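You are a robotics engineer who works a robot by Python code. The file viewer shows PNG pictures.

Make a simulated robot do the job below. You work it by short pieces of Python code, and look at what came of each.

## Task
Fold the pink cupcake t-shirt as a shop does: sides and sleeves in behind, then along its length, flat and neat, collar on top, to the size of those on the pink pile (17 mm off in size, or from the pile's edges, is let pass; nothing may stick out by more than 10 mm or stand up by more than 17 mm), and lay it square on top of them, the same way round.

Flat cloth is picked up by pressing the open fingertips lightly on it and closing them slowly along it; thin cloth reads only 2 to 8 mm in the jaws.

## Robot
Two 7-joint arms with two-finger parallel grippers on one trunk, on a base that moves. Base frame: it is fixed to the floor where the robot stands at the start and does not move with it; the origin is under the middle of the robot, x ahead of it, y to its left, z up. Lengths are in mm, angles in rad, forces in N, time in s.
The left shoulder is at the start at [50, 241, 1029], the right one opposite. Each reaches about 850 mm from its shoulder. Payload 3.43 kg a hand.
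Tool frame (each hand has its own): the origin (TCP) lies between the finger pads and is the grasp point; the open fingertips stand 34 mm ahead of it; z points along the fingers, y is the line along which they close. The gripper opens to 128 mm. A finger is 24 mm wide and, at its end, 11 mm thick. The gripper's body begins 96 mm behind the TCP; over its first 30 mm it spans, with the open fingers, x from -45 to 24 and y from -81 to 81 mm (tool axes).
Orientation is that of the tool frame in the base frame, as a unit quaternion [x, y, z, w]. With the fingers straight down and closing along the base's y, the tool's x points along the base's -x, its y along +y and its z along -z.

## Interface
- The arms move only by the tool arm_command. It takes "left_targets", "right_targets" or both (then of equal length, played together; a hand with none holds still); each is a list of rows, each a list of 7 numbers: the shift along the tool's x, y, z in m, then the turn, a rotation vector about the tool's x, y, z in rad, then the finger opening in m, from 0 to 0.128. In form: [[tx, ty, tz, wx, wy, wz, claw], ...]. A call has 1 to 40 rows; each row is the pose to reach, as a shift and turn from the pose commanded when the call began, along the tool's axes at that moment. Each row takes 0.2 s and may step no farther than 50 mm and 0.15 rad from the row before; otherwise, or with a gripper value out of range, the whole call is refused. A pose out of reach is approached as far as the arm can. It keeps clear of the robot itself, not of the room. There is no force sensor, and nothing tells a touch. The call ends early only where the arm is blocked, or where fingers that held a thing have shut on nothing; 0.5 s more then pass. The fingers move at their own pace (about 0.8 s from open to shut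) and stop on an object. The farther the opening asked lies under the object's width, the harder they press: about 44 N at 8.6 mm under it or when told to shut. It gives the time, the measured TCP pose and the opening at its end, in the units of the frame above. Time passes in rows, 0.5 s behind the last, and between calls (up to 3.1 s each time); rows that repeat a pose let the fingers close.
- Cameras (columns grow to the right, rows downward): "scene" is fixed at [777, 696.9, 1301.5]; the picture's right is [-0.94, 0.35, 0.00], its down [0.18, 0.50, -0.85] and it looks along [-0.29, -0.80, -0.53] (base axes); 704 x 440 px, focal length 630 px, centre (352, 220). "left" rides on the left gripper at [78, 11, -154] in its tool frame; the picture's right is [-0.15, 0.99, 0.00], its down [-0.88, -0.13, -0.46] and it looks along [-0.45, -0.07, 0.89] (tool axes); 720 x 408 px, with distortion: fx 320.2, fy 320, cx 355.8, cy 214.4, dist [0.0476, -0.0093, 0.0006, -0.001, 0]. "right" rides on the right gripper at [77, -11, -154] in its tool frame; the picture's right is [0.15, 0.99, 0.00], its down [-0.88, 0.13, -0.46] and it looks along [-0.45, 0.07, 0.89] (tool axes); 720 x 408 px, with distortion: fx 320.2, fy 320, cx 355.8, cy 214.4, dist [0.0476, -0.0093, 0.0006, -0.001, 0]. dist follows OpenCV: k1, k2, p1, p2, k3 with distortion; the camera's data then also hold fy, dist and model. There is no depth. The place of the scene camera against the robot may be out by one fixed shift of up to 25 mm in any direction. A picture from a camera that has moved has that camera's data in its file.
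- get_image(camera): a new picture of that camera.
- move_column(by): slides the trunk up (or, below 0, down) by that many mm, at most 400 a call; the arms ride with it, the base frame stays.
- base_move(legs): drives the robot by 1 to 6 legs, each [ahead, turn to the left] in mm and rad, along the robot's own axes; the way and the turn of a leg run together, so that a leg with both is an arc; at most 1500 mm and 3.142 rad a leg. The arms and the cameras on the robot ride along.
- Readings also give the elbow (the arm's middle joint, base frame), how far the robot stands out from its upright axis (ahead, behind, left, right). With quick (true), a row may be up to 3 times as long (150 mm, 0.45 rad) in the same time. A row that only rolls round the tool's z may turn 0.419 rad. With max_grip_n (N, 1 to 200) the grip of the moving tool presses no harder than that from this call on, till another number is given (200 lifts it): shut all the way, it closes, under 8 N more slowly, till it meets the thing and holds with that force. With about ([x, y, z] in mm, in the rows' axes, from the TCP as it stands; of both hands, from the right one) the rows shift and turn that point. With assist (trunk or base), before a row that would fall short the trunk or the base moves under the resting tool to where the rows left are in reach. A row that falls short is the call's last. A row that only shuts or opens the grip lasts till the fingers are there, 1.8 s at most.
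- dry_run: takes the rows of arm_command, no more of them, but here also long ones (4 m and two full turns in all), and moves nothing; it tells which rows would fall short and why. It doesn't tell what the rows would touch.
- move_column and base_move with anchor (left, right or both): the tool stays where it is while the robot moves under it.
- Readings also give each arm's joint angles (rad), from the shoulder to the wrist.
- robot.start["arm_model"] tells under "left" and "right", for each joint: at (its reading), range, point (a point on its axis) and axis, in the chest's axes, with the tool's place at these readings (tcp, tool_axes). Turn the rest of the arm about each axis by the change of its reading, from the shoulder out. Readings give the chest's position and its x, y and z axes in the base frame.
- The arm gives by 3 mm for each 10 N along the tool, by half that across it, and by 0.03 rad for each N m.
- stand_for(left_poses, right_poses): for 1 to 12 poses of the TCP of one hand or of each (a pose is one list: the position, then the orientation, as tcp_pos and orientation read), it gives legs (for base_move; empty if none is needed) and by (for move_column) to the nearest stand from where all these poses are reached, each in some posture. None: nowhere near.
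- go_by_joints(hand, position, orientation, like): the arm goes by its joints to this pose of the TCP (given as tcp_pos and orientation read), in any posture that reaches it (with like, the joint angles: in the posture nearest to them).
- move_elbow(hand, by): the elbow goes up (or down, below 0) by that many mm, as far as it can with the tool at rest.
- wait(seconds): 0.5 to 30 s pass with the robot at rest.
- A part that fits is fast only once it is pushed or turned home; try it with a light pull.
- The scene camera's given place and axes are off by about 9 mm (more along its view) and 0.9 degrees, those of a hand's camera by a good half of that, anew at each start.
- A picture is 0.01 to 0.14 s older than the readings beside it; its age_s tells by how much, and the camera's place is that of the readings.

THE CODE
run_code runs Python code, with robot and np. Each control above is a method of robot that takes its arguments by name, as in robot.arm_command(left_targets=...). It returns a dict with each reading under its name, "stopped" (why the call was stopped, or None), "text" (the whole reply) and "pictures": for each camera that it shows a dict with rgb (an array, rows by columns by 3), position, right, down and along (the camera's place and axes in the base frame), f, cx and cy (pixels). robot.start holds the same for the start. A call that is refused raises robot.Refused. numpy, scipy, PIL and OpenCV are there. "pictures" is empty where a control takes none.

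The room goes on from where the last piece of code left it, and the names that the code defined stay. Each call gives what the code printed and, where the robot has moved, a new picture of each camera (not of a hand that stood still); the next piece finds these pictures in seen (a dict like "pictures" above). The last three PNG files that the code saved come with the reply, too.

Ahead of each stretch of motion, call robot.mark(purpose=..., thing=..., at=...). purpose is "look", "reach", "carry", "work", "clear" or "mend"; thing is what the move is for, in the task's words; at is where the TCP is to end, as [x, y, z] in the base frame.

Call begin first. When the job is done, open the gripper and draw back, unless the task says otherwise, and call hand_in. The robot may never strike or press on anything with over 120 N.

Request:
begin()

```text
The code runs in /workdir/runs/start0.
time_s: 0.0
left_tcp_pos: [515.1, 240.9, 1082.9]
left_orientation: [-0.001, 1.0, -0.002, -0.002]
left_width: 128.0
left_joint angles: [2.407, 0.436, -2.169, 1.044, -0.846, 1.812, -2.674]
left_elbow: [251.0, 357.0, 1235.0]
right_tcp_pos: [372.3, 13.4, 1083.0]
right_orientation: [0.0, 1.0, 0.001, 0.0]
right_width: 128.0
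right_joint angles: [2.459, 0.112, -1.791, 1.342, -0.693, 1.693, -1.957]
right_elbow: [249.0, -256.0, 1267.0]
trunk travel left (down, up): [-200.0, 201.0]
robot x, y, heading: [-3.2, -0.1, -0.002]
stands out: [560.0, 280.0, 430.0, 320.0]
chest position: [-0.0, 0.0, 1029.1]
chest axes: [[1.0, 0.0, 0.0], [0.0, 1.0, 0.0], [0.0, 0.0, 1.0]]
at 0 s; pictures: scene, right, left
```

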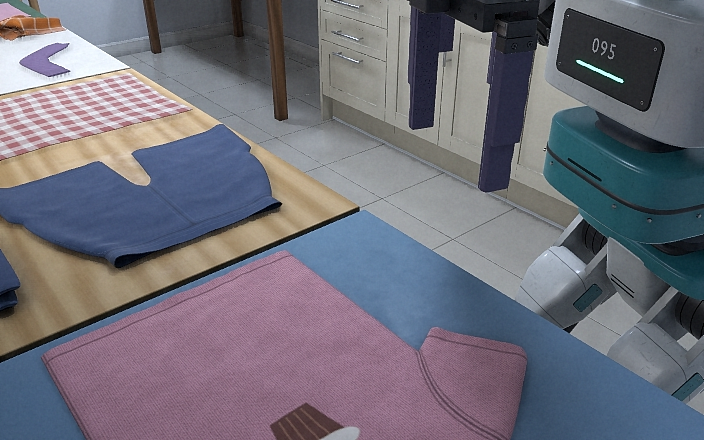

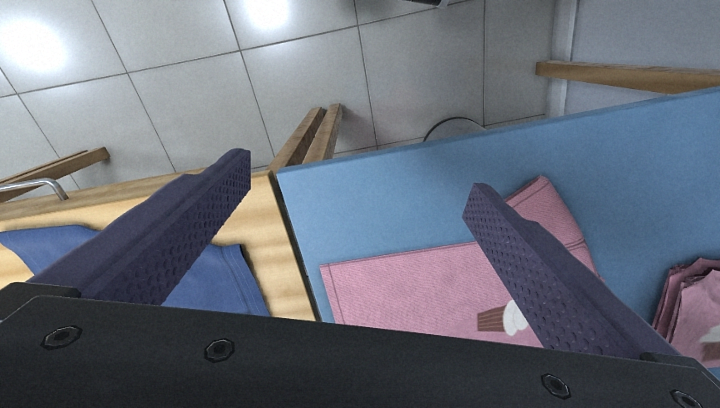

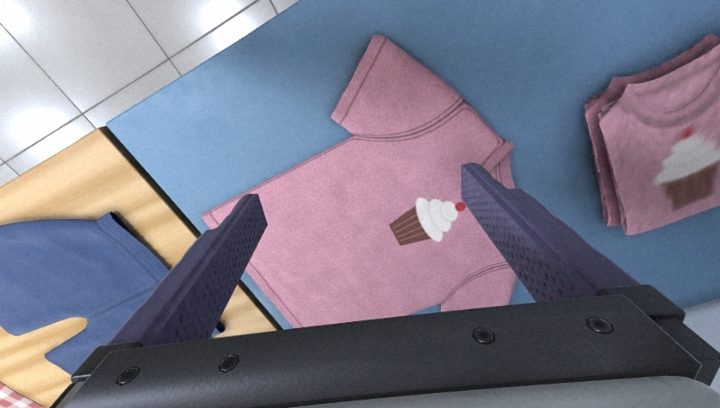

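```python
import numpy as np, cv2, json
from PIL import Image
s=robot.start
print(s.keys())
for k,v in s['pictures'].items():
    print(k,{a:(b if a!='rgb' else b.shape) for a,b in v.items()})
print(s['text'])
print(json.dumps(s['arm_model'],default=str))
for k,v in s['pictures'].items():
    Image.fromarray(v['rgb']).resize((v['rgb'].shape[1]*2,v['rgb'].shape[0]*2),Image.LANCZOS).save(f'start_{k}.png')
print([m for m in dir(robot) if not m.startswith('_')])
```

```text
dict_keys(['stopped', 'text', 'time_s', 'left_tcp_pos', 'left_orientation', 'left_width', 'left_joint angles', 'left_elbow', 'right_tcp_pos', 'right_orientation', 'right_width', 'right_joint angles', 'right_elbow', 'trunk travel left (down, up)', 'robot x, y, heading', 'stands out', 'chest position', 'chest axes', 'pictures', 'arm_model'])
scene {'position': array([ 777. ,  696.9, 1301.5]), 'right': array([-0.9378,  0.3471,  0.    ]), 'down': array([ 0.1837,  0.4964, -0.8484]), 'along': array([-0.2945, -0.7957, -0.5293]), 'f': 629.5, 'cx': 352.0, 'cy': 220.0, 'age_s': 0.091, 'rgb': (440, 704, 3)}
right {'position': array([2.953e+02, 1.200e+00, 1.237e+03]), 'right': array([-0.1468,  0.9892,  0.0033]), 'down': array([0.8801, 0.129 , 0.4568]), 'along': array([ 0.4514,  0.07  , -0.8895]), 'f': 320.2, 'cx': 355.8, 'cy': 214.4, 'fy': 320.0, 'dist': array([ 0.0476, -0.0093,  0.0006, -0.001 ,  0.    ]), 'model': 'radial', 'age_s': 0.032, 'rgb': (408, 720, 3)}
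left {'position': array([ 438.7,  252.7, 1237.7]), 'right': array([ 0.1444,  0.9895, -0.0011]), 'down': array([ 0.8819, -0.1282,  0.4537]), 'along': array([ 0.4487, -0.0665, -0.8912]), 'f': 320.2, 'cx': 355.8, 'cy': 214.4, 'fy': 320.0, 'dist': array([ 0.0476, -0.0093,  0.0006, -0.001 ,  0.    ]), 'model': 'radial', 'age_s': 0.022, 'rgb': (408, 720, 3)}
time_s: 0.0
left_tcp_pos: [515.1, 240.9, 1082.9]
left_orientation: [-0.001, 1.0, -0.002, -0.002]
left_width: 128.0
left_joint angles: [2.407, 0.436, -2.169, 1.044, -0.846, 1.812, -2.674]
left_elbow: [251.0, 357.0, 1235.0]
right_tcp_pos: [372.3, 13.4, 1083.0]
right_orientation: [0.0, 1.0, 0.001, 0.0]
right_width: 128.0
right_joint angles: [2.459, 0.112, -1.791, 1.342, -0.693, 1.693, -1.957]
right_elbow: [249.0, -256.0, 1267.0]
trunk travel left (down, up): [-200.0, 201.0]
robot x, y, heading: [-3.2, -0.1, -0.002]
stands out: [560.0, 280.0, 430.0, 320.0]
chest position: [-0.0, 0.0, 1029.1]
chest axes: [[1.0, 0.0, 0.0], [0.0, 1.0, 0.0], [0.0, 0.0, 1.0]]
{"left": {"at": [2.40733, 0.43651, -2.16892, 1.04441, -0.84648, 1.81095, -2.67384], "range": [[-1.15192, 2.96706], [-0.40143, 2.56563], [-2.56563, 2.56563], [0.03491, 2.51327], [-2.86234, 2.86234], [-2.00713, 2.00713], [-3.00197, 3.00197]], "point": [[50.0, 176.7, 0.0], [50.0, 241.1, 0.0], [106.5, 280.5, 62.6], [251.3, 357.3, 206.2], [338.6, 330.3, 241.6], [515.9, 241.5, 289.8], [515.7, 241.4, 234.8]], "axis": [[0.0, -1.0, 0.0], [-0.7423, 0.0, 0.6701], [-0.6072, -0.4228, -0.6727], [0.4539, 0.5103, -0.7305], [-0.8689, 0.4351, -0.236], [0.4486, 0.8937, -0.004], [0.0035, 0.0028, 1.0]], "slides": [false, false, false, false, false, false, false], "tcp": [515.1, 240.9, 53.8], "tool_axes": [[-1.0, -0.0024, 0.0035], [-0.0024, 1.0, -0.0027], [-0.0035, -0.0028, -1.0]]}, "right": {"at":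 [2.45865, 0.11135, -1.79071, 1.34251, -0.69307, 1.6921, -1.95739], "range": [[-1.15192, 2.96706], [-0.40143, 2.56563], [-2.56563, 2.56563], [0.03491, 2.51327], [-2.86234, 2.86234], [-2.00713, 2.00713], [-3.00197, 3.00197]], "point": [[50.0, -176.8, 0.0], [50.0, -241.2, 0.0], [108.3, -251.5, 71.7], [249.2, -256.2, 237.9], [296.2, -174.5, 264.9], [372.4, 13.1, 289.8], [372.3, 13.2, 234.8]], "axis": [[0.0, -1.0, 0.0], [0.7757, 0.0, -0.6311], [0.6272, -0.1111, 0.7709], [-0.7417, 0.2169, 0.6347], [0.3735, 0.9195, 0.1223], [-0.9265, 0.3762, 0.0008], [-0.0002, 0.0014, -1.0]], "slides": [false, false, false, false, false, false, false], "tcp": [372.3, 13.4, 53.8], "tool_axes": [[-1.0, -0.0009, 0.0002], [-0.0009, 1.0, 0.0014], [-0.0002, 0.0014, -1.0]]}}
['Refused', 'start']
at 0 s; pictures: start_scene.png, start_right.png, start_left.png
```

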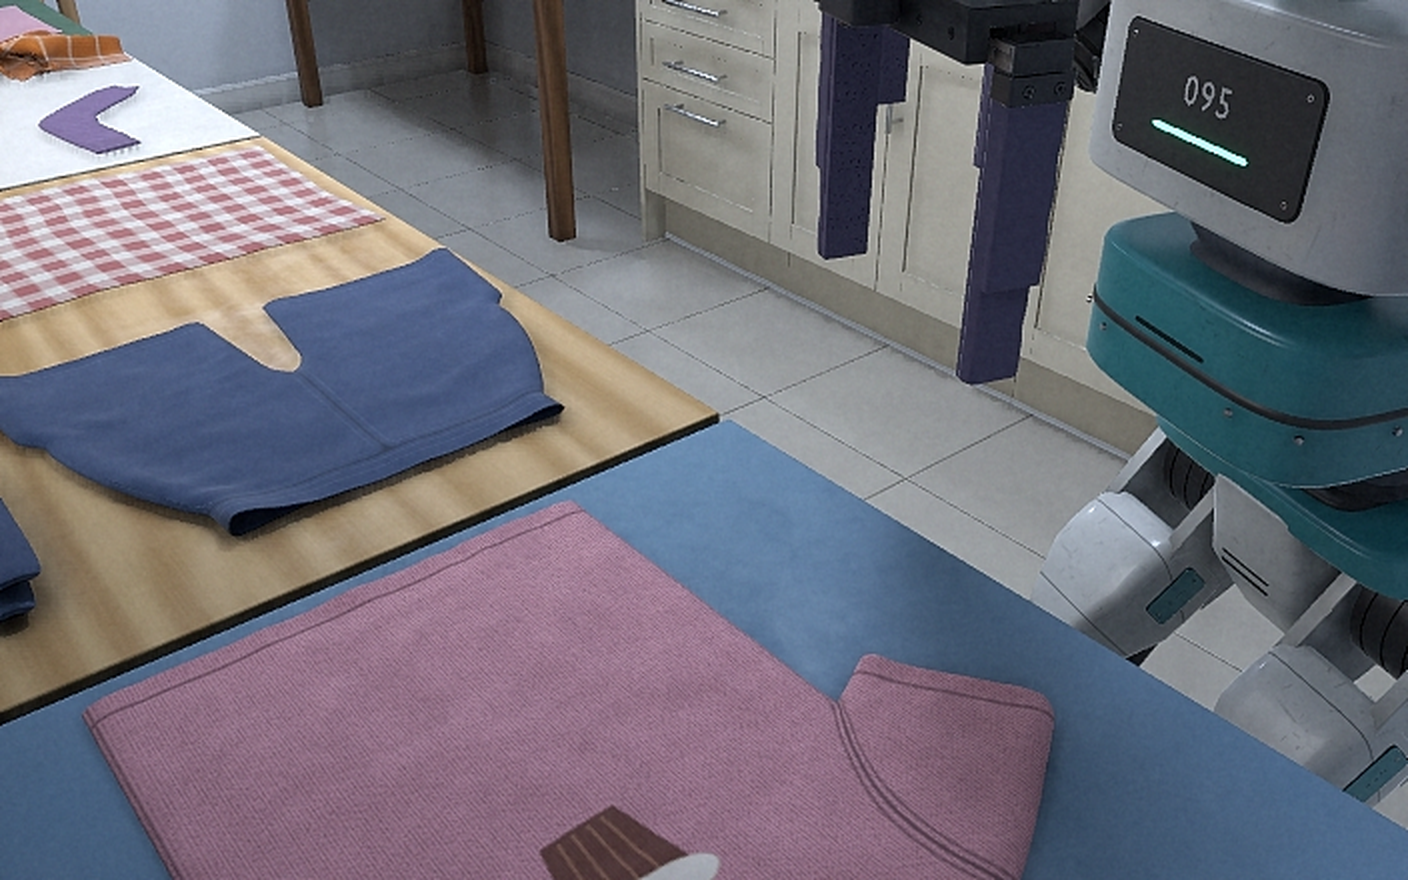

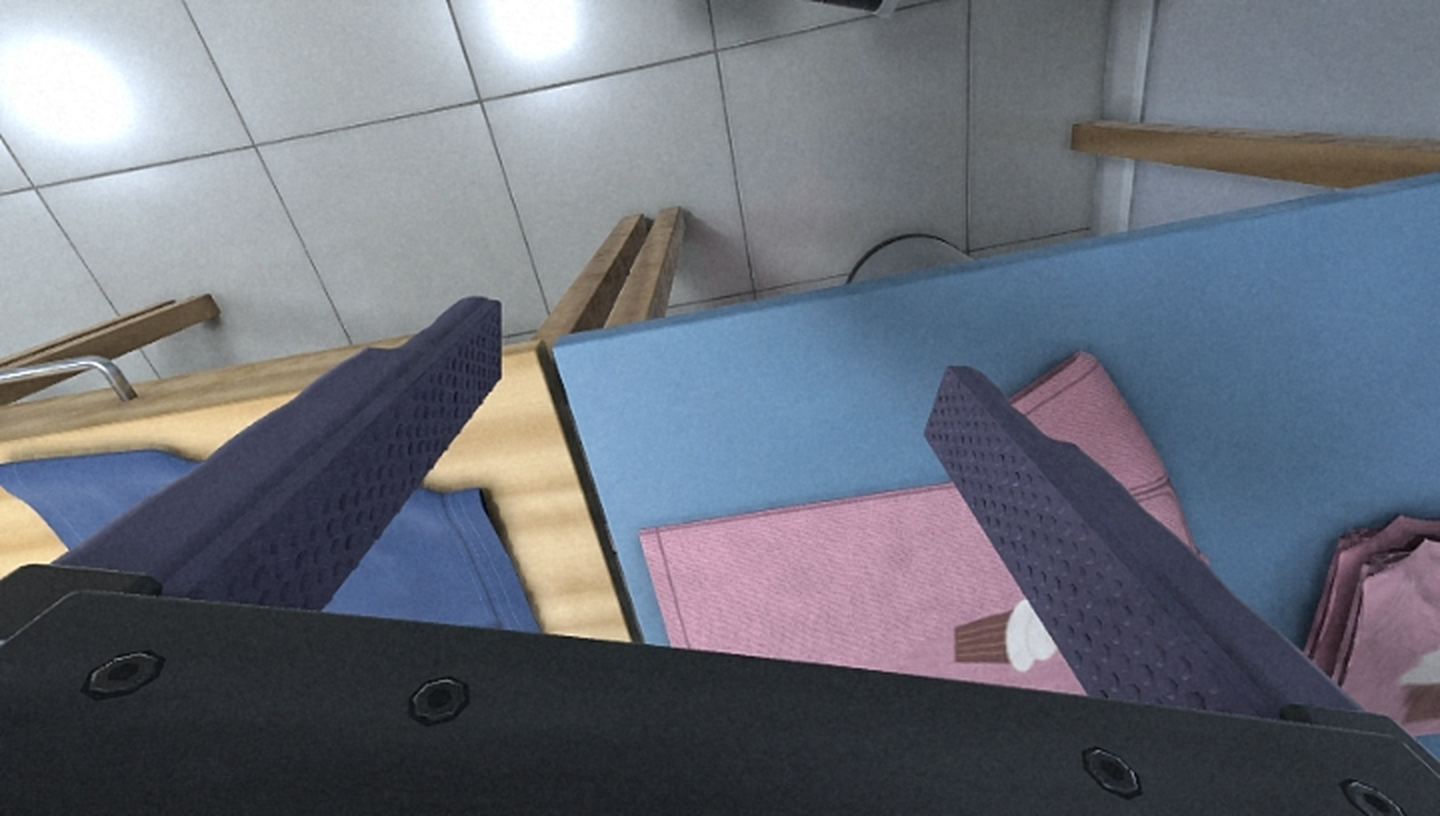

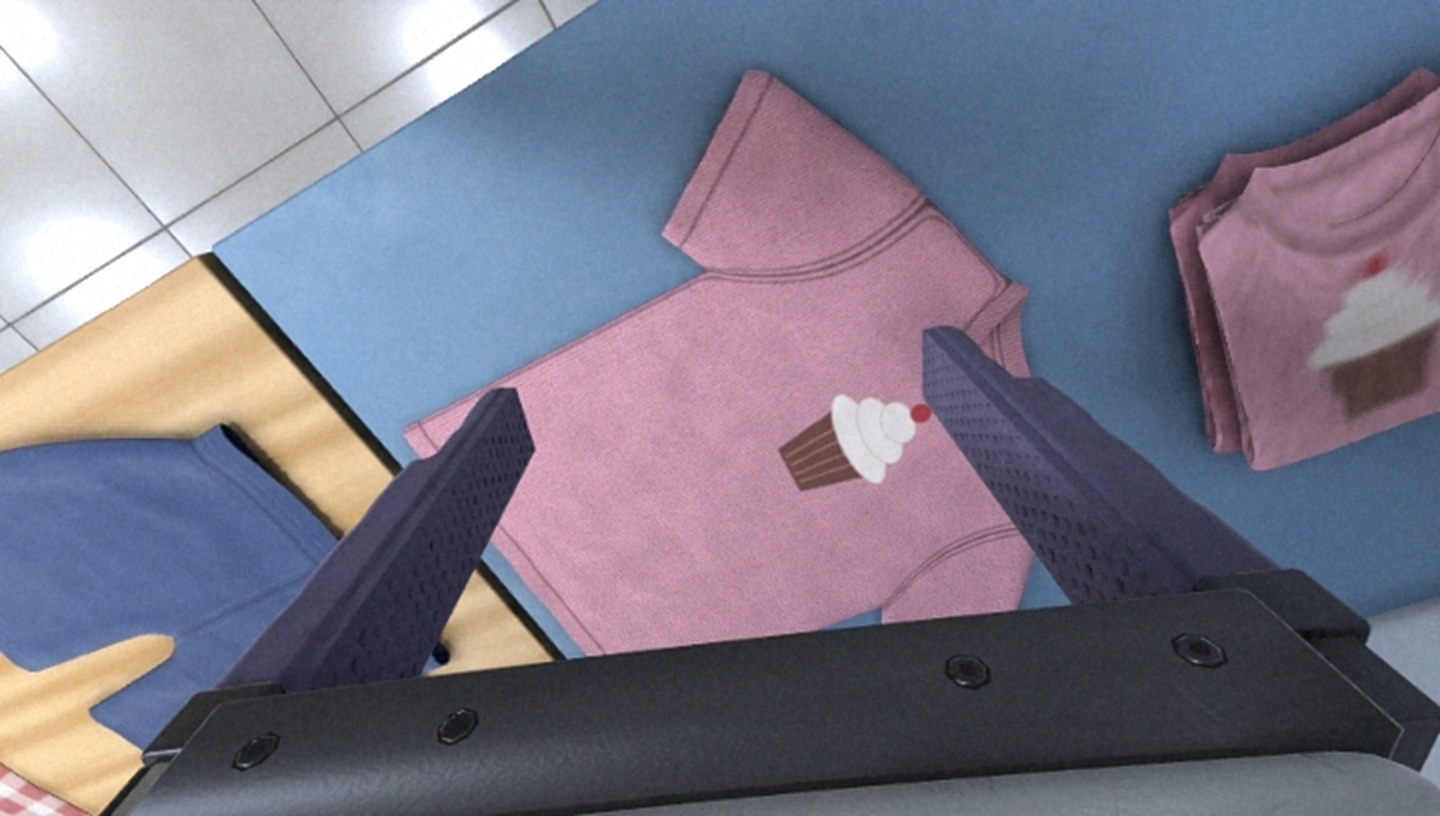

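```python
from scipy.spatial.transform import Rotation as Rot, Slerp
def Kd(c):
    K=np.array([[c['f'],0,c['cx']],[0,c.get('fy',c['f']),c['cy']],[0,0,1.]])
    return K, np.array(c.get('dist',np.zeros(5)),float)
def Rc(c): return np.array([c['right'],c['down'],c['along']],float)
def ray(c,uv):
    K,d=Kd(c)
    p=cv2.undistortPoints(np.array(uv,float).reshape(-1,1,2),K,d).reshape(-1,2)
    v=np.c_[p,np.ones(len(p))]@Rc(c)
    return v/np.linalg.norm(v,axis=1,keepdims=True)
def onz(c,uv,z):
    v=ray(c,uv); p=np.array(c['position'],float)
    return p+v*((z-p[2])/v[:,2])[:,None]
def proj(c,P):
    P=np.array(P,float).reshape(-1,3); K,d=Kd(c)
    q=(P-c['position'])@Rc(c).T
    x=q[:,0]/q[:,2]; y=q[:,1]/q[:,2]; r2=x*x+y*y
    k=1+d[0]*r2+d[1]*r2*r2+d[4]*r2**3
    xd=x*k+2*d[2]*x*y+d[3]*(r2+2*x*x); yd=y*k+d[2]*(r2+2*y*y)+2*d[3]*x*y
    uv=np.c_[K[0,0]*xd+K[0,2],K[1,1]*yd+K[1,2]]
    uv[(q[:,2]<=0)|(r2>3.2)]=-1e4
    return uv
def tri(obs):
    A=np.zeros((3,3));b=np.zeros(3)
    for c,uv in obs:
        v=ray(c,[uv])[0];M=np.eye(3)-np.outer(v,v);A+=M;b+=M@c['position']
    P=np.linalg.solve(A,b)
    return P,[np.round(proj(c,P)[0]-uv,1) for c,uv in obs]
def top(c,z,x0=200,x1=900,y0=-150,y1=850,s=1.3,grid=50,name=None,pts=None):
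    # view: up = +x, left = +y
    W=int((y1-y0)*s);H=int((x1-x0)*s)
    yy=y1-np.arange(W)/s; xx=x1-np.arange(H)/s
    Y,X=np.meshgrid(yy,xx)
    uv=proj(c,np.c_[X.ravel(),Y.ravel(),np.full(X.size,z)]).astype(np.float32)
    im=cv2.remap(c['rgb'],uv[:,0].reshape(H,W),uv[:,1].reshape(H,W),cv2.INTER_CUBIC)
    im=np.ascontiguousarray(im)
    if grid:
        ov=im.copy()
        for x in range(int(np.ceil(x0/grid))*grid,int(x1)+1,grid):
            r=int(round((x1-x)*s));cv2.line(ov,(0,r),(W,r),(255,255,0),1)
        for y in range(int(np.ceil(y0/grid))*grid,int(y1)+1,grid):
            q=int(round((y1-y)*s));cv2.line(ov,(q,0),(q,H),(255,255,0),1)
        im=cv2.addWeighted(im,.75,ov,.25,0)
        for x in range(int(np.ceil(x0/grid))*grid,int(x1)+1,grid):
            r=int(round((x1-x)*s));cv2.putText(im,str(x),(2,r-2),0,.4,(255,255,0),1)
        for y in range(int(np.ceil(y0/grid))*grid,int(y1)+1,grid):
            q=int(round((y1-y)*s));cv2.putText(im,str(y),(q+2,12),0,.4,(255,255,0),1)
    if pts is not None:
        for p in pts: cv2.circle(im,(int(round((y1-p[1])*s)),int(round((x1-p[0])*s))),3,(0,255,0),-1)
    if name: Image.fromarray(im).save(name)
    return im
S0=s['pictures'];Ls,Rs,Cs=S0['left'],S0['right'],S0['scene']
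h=lambda u,v:((u+.5)/2-.5,(v+.5)/2-.5)
pts={'tablecorner':[(Ls,h(213,247)),(Rs,h(555,349)),(Cs,h(730,420))],
'hem':[(Ls,h(403,431)),(Rs,h(639,530)),(Cs,h(573,501))],
'sleevetop':[(Ls,h(752,69)),(Rs,h(1083,351)),(Cs,h(1054,700))],
'cupbase':[(Ls,h(779,450)),(Rs,h(955,628)),(Cs,h(612,806))],
'cupbase2':[(Ls,h(801,490)),(Rs,h(955,661)),(Cs,h(541,850))]}
for k,o in pts.items():
    print(k,tri(o),'\n   LR',tri(o[:2]))
```

```text
tablecorner (array([472.51545259, -84.01606668, 798.00094806]), [array([-2.2, -5.7]), array([1.2, 1.7]), array([-3.4, -0.3])]) 
   LR (array([477.4752986 , -89.5993823 , 788.36843699]), [array([ 0.8, -2.7]), array([-1.4,  2.1])])
hem (array([617.51896942,  -8.4134143 , 805.79467351]), [array([-1.3, -4. ]), array([1.2, 1.5]), array([-3.1, -0.5])]) 
   LR (array([625.029229  , -12.11192139, 796.80985674]), [array([ 0.7, -2. ]), array([-1. ,  1.6])])
sleevetop (array([419.00147287, 280.10909   , 810.34449404]), [array([ 1.7, -8.1]), array([-2.7,  3.5]), array([-2.2,  0.3])]) 
   LR (array([420.37043074, 280.63465415, 806.90062657]), [array([ 2.1, -6.6]), array([-4. ,  3.6])])
cupbase (array([671.09003832, 270.96991349, 816.90839299]), [array([ 1.5, -2.5]), array([-0.5,  0.5]), array([-2.5, -1.7])]) 
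   LR (array([670.73466816, 269.4524335 , 819.3957631 ]), [array([ 0.6, -1.8]), array([-0.8,  1.4])])
cupbase2 (array([710.25088981, 284.14105866, 815.23951497]), [array([ 1.3, -2.1]), array([-0.5,  0.4]), array([-2.1, -1.6])]) 
   LR (array([709.36149097, 282.62216068, 817.93073282]), [array([ 0.5, -1.5]), array([-0.6,  1.2])])
at 0 s; pictures: none, as the robot has not moved
```

```python
top(Ls,808,x0=200,x1=1100,y0=-150,y1=950,s=1.1,name='tl.png');top(Rs,808,x0=200,x1=1100,y0=-150,y1=950,s=1.1,name='tr.png');top(Cs,808,x0=200,x1=1100,y0=-150,y1=950,s=1.1,name='tc.png');
```

```text
at 0 s; pictures: tl.png, tr.png, tc.png
```

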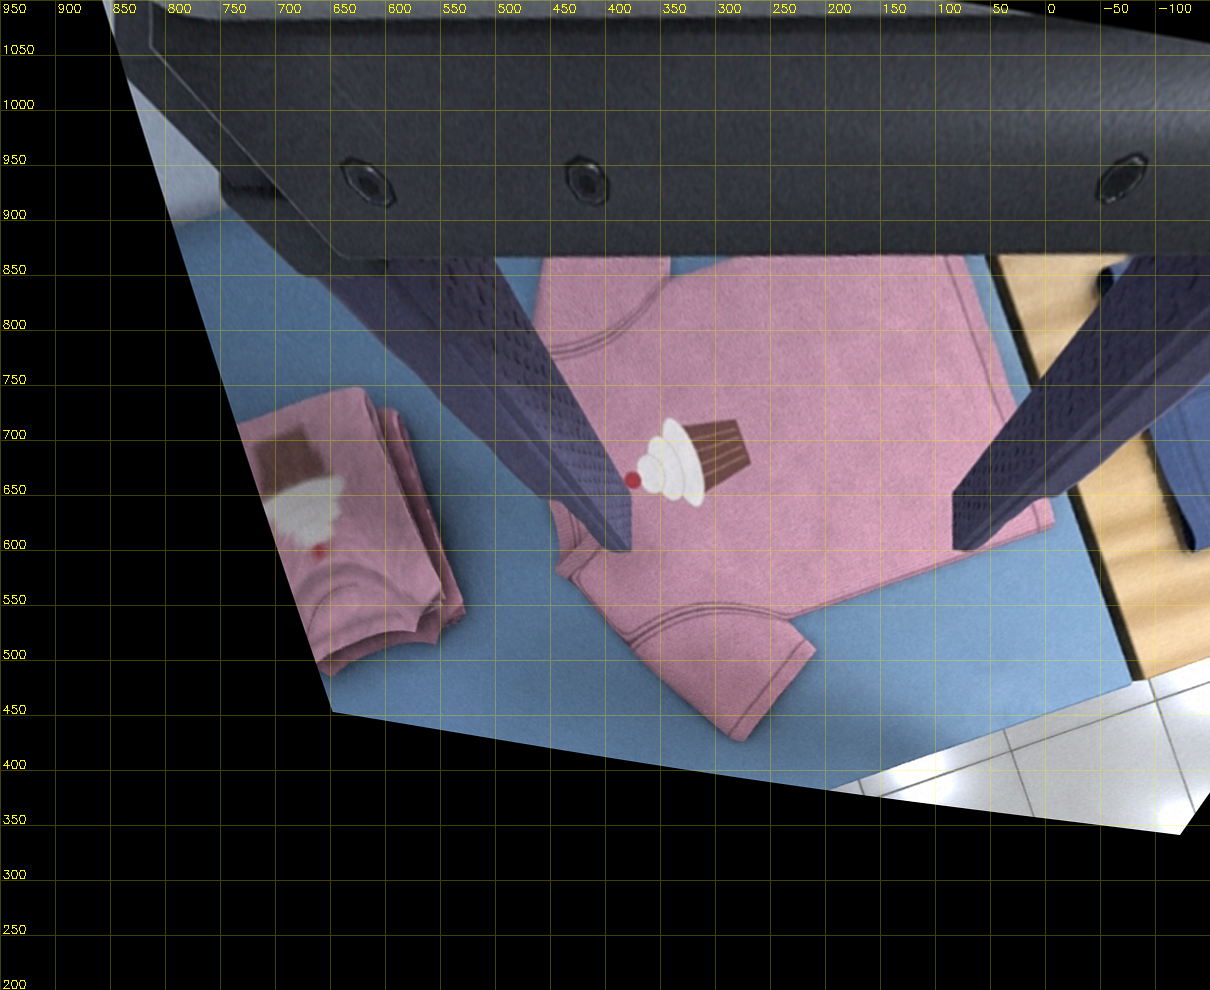

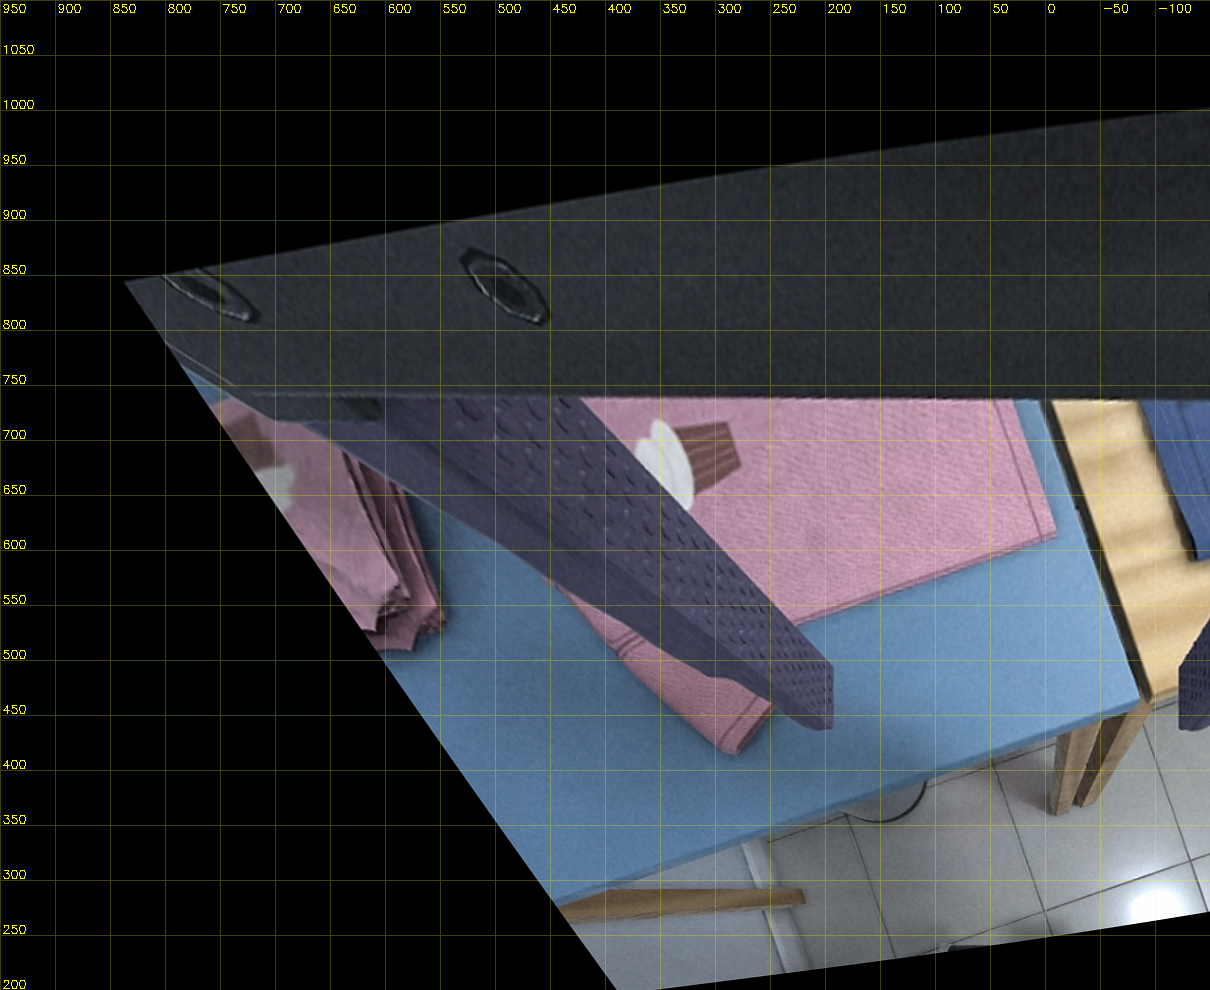

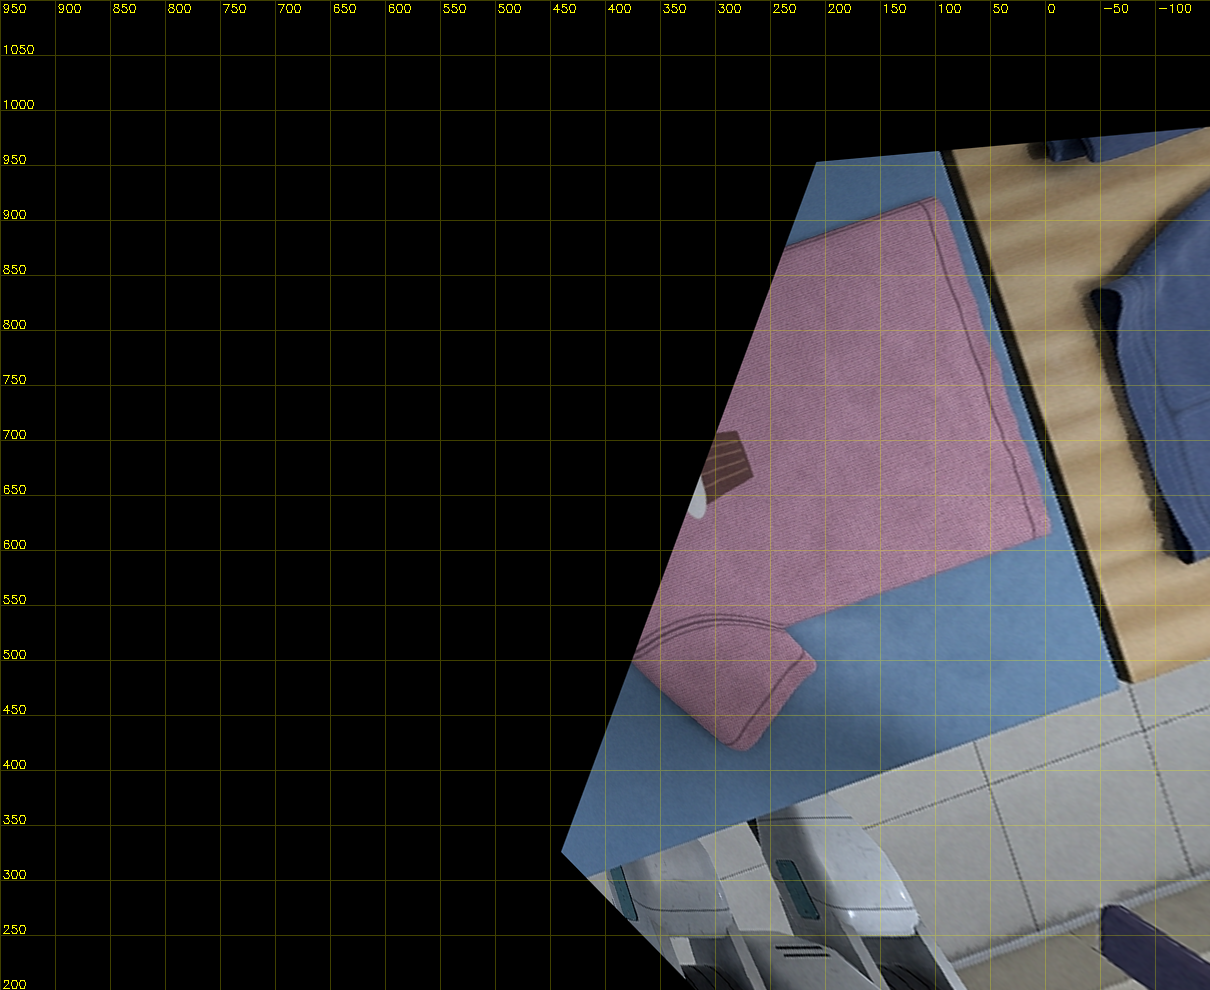

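```python
def ony(c,uv,y):
    v=ray(c,uv); p=np.array(c['position'],float)
    return p+v*((y-p[1])/v[:,1])[:,None]
print('screen',ony(Cs,[h(1207,110)],0))
print('teal slot',ony(Cs,[h(1168,338)],0), ony(Cs,[h(1150,365),h(1160,420)],0))
print('mid vent',ony(Cs,[h(1245,570)],0))
# symmetric knee plates
for y in (60,80,100,120):
    print(y,ony(Cs,[h(1175,595)],-y).round(),ony(Cs,[h(1378,775)],y).round(), ony(Cs,[h(1035,590)],-y-50).round(),ony(Cs,[h(1218,708)],y-50).round())
th=np.radians(19.5);C0=np.array([475,-80.])
def UV(P):
    P=np.atleast_2d(P);d=P[:,:2]-C0
    return np.c_[d@[np.cos(th),np.sin(th)],d@[-np.sin(th),np.cos(th)]]
for nm,p in dict(leg=(672,210),leg2=(635,216),legL=(1075,135),ring_top=(915,236),ring_l=(848,282),ring_r=(972,258),basebit=(885,14),basebit2=(815,2),wall=(1095,120)).items():
    for z in (0,150,300):
        P=onz(Rs,[h(*p)],z);print(nm,z,P.round(),UV(P).round())
Image.fromarray(Rs['rgb'][0:200,340:620]).resize((1400,1000),Image.BICUBIC).save('a.png')
Image.fromarray(Cs['rgb'][0:440,480:704]).resize((672,1320),Image.BICUBIC).save('b.png')
```

```text
screen [[ 142.44656067    0.         1030.176243  ]]
teal slot [[1.32857804e+02 1.13686838e-13 8.48697466e+02]] [[144.85338428   0.         826.98949842]
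 [122.66300032   0.         771.80370098]]
mid vent [[-1.65245950e+01  1.13686838e-13  5.80101416e+02]]
60 [[ -2. -60. 509.]] [[-219.   60.  296.]] [[ 129. -110.  514.]] [[-22.  10. 413.]]
80 [[-22. -80. 488.]] [[-187.   80.  328.]] [[ 112. -130.  495.]] [[  2.  30. 439.]]
100 [[ -43. -100.  467.]] [[-156.  100.  359.]] [[  96. -150.  475.]] [[ 25.  50. 465.]]
120 [[ -63. -120.  446.]] [[-125.  120.  391.]] [[  80. -170.  456.]] [[ 48.  70. 491.]]
leg 0 [[485. -41.   0.]] [[23. 34.]]
leg 150 [[462. -36. 150.]] [[ 3. 46.]]
leg 300 [[439. -31. 300.]] [[-17.  59.]]
leg2 0 [[ 506. -107.    0.]] [[ 20. -36.]]
leg2 150 [[480. -94. 150.]] [[  0. -15.]]
leg2 300 [[455. -81. 300.]] [[-19.   6.]]
legL 0 [[265. 637.   0.]] [[ 41. 746.]]
legL 150 [[268. 559. 150.]] [[ 19. 672.]]
legL 300 [[272. 482. 300.]] [[ -4. 598.]]
ring_top 0 [[466. 414.   0.]] [[156. 469.]]
ring_top 150 [[445. 364. 150.]] [[120. 429.]]
ring_top 300 [[424. 314. 300.]] [[ 84. 388.]]
ring_l 0 [[567. 312.   0.]] [[218. 339.]]
ring_l 150 [[534. 274. 150.]] [[174. 314.]]
ring_l 300 [[501. 237. 300.]] [[131. 290.]]
ring_r 0 [[490. 533.   0.]] [[219. 573.]]
ring_r 150 [[466. 468. 150.]] [[175. 520.]]
ring_r 300 [[443. 404. 300.]] [[131. 467.]]
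basebit 0 [[140. 264.   0.]] [[-201.  436.]]
basebit 150 [[159. 232. 150.]] [[-194.  400.]]
basebit 300 [[178. 200. 300.]] [[-187.  363.]]
basebit2 0 [[140. 149.   0.]] [[-239.  327.]]
basebit2 150 [[159. 131. 150.]] [[-227.  304.]]
basebit2 300 [[178. 113. 300.]] [[-216.  281.]]
wall 0 [[238. 660.   0.]] [[ 24. 777.]]
wall 150 [[245. 580. 150.]] [[  4. 699.]]
wall 300 [[252. 500. 300.]] [[-16. 622.]]
at 0 s; pictures: a.png, b.png
```

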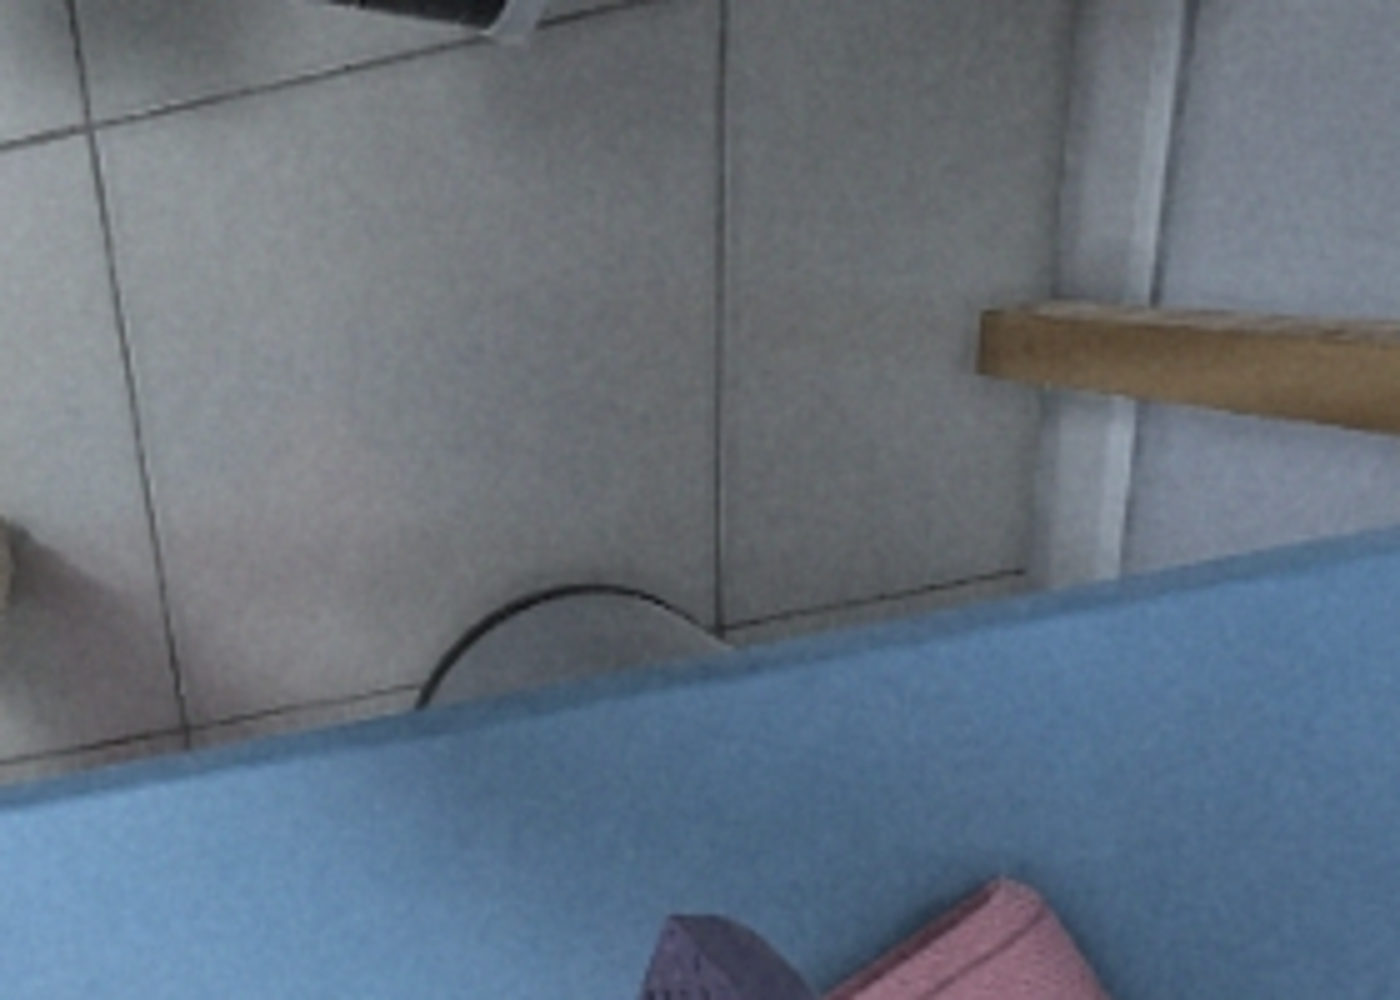

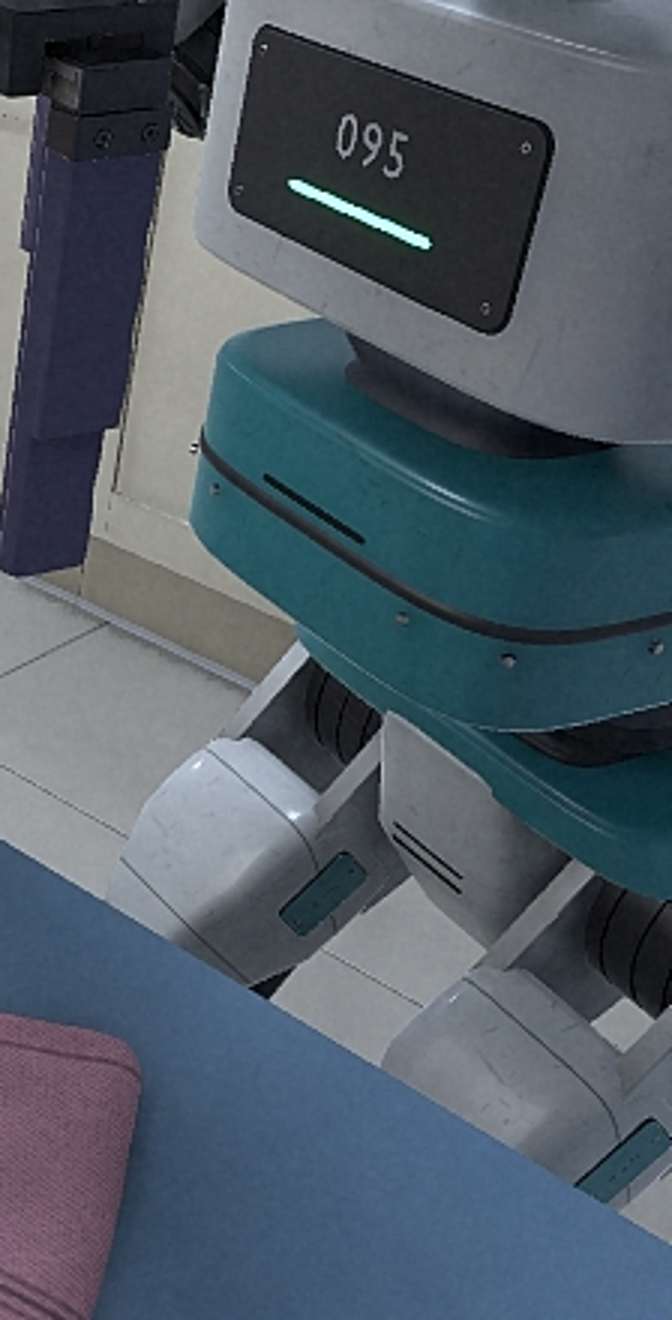

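```python
robot.mark(purpose="reach",thing="pink cupcake t-shirt",at=[606,435,1083])
r=robot.base_move(legs=[[205,0.342]])
print(r['text'])
```

```text
time_s: 1.9
left_tcp_pos: [605.6, 436.3, 1082.6]
left_orientation: [-0.173, 0.985, -0.002, -0.001]
left_width: 128.0
left_joint angles: [2.407, 0.436, -2.168, 1.045, -0.848, 1.812, -2.674]
left_elbow: [318.0, 456.0, 1235.0]
right_tcp_pos: [548.5, 173.8, 1083.0]
right_orientation: [-0.173, 0.985, 0.001, 0.0]
right_width: 128.0
right_joint angles: [2.459, 0.112, -1.791, 1.342, -0.693, 1.693, -1.958]
right_elbow: [524.0, -122.0, 1267.0]
trunk travel left (down, up): [-200.0, 201.0]
robot x, y, heading: [199.5, 33.5, 0.345]
stands out: [560.0, 280.0, 430.0, 320.0]
chest position: [202.7, 35.2, 1029.1]
chest axes: [[0.9408, 0.3389, -0.0003], [-0.3389, 0.9408, -0.0002], [0.0002, 0.0003, 1.0]]
at 2 s; pictures: scene, right, left
```

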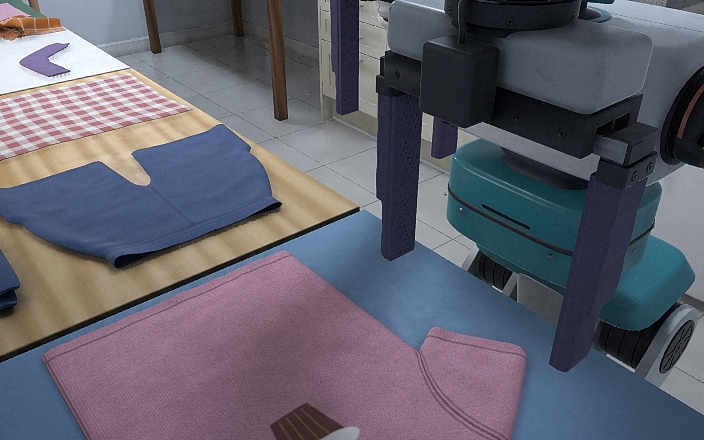

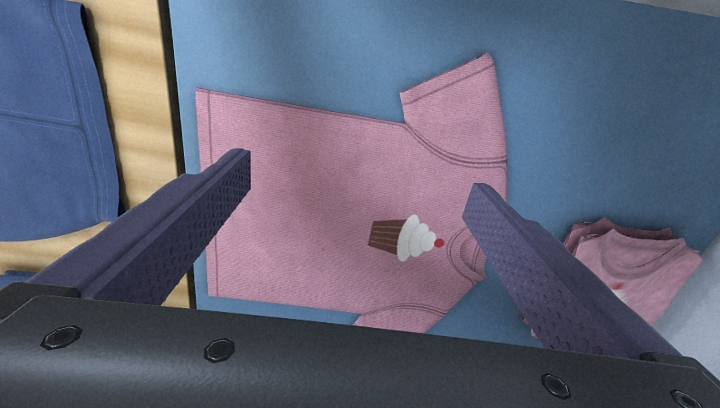

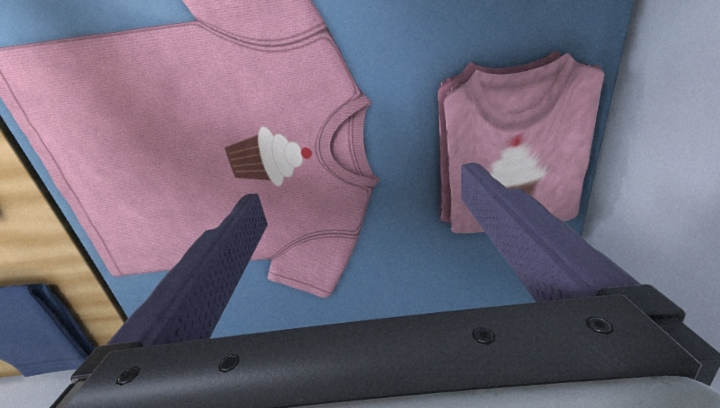

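```python
def snap(cam,n=4):
    ims=[];
    for i in range(n):
        r=robot.get_image(camera=cam);c=dict(r['pictures'][cam]);ims.append(c['rgb'].astype(np.float32))
    c['rgb']=np.clip(np.mean(ims,0),0,255).astype(np.uint8);c['cam']=cam
    if cam!='scene':
        rr=r if cam+'_tcp_pos' in r else last
        c['tcp']=np.array(rr[cam+'_tcp_pos']);c['q']=np.array(rr[cam+'_orientation'])
    return c
last=r
L1=snap('left');R1=snap('right');C1=snap('scene')
for c,k in ((Ls,'left'),(Rs,'right')):
    c['cam']=k;c['tcp']=np.array(s[k+'_tcp_pos']);c['q']=np.array(s[k+'_orientation'])
Cs['cam']='scene'
def big(c,name,k=2,box=None):
    im=c['rgb'] if box is None else c['rgb'][box[1]:box[3],box[0]:box[2]]
    Image.fromarray(im).resize((im.shape[1]*k,im.shape[0]*k),Image.LANCZOS).save(name)
big(L1,'a.png');big(R1,'b.png');big(L1,'c.png',5,(420,30,640,250))
```

```text
at 2 s; pictures: a.png, b.png, c.png
```

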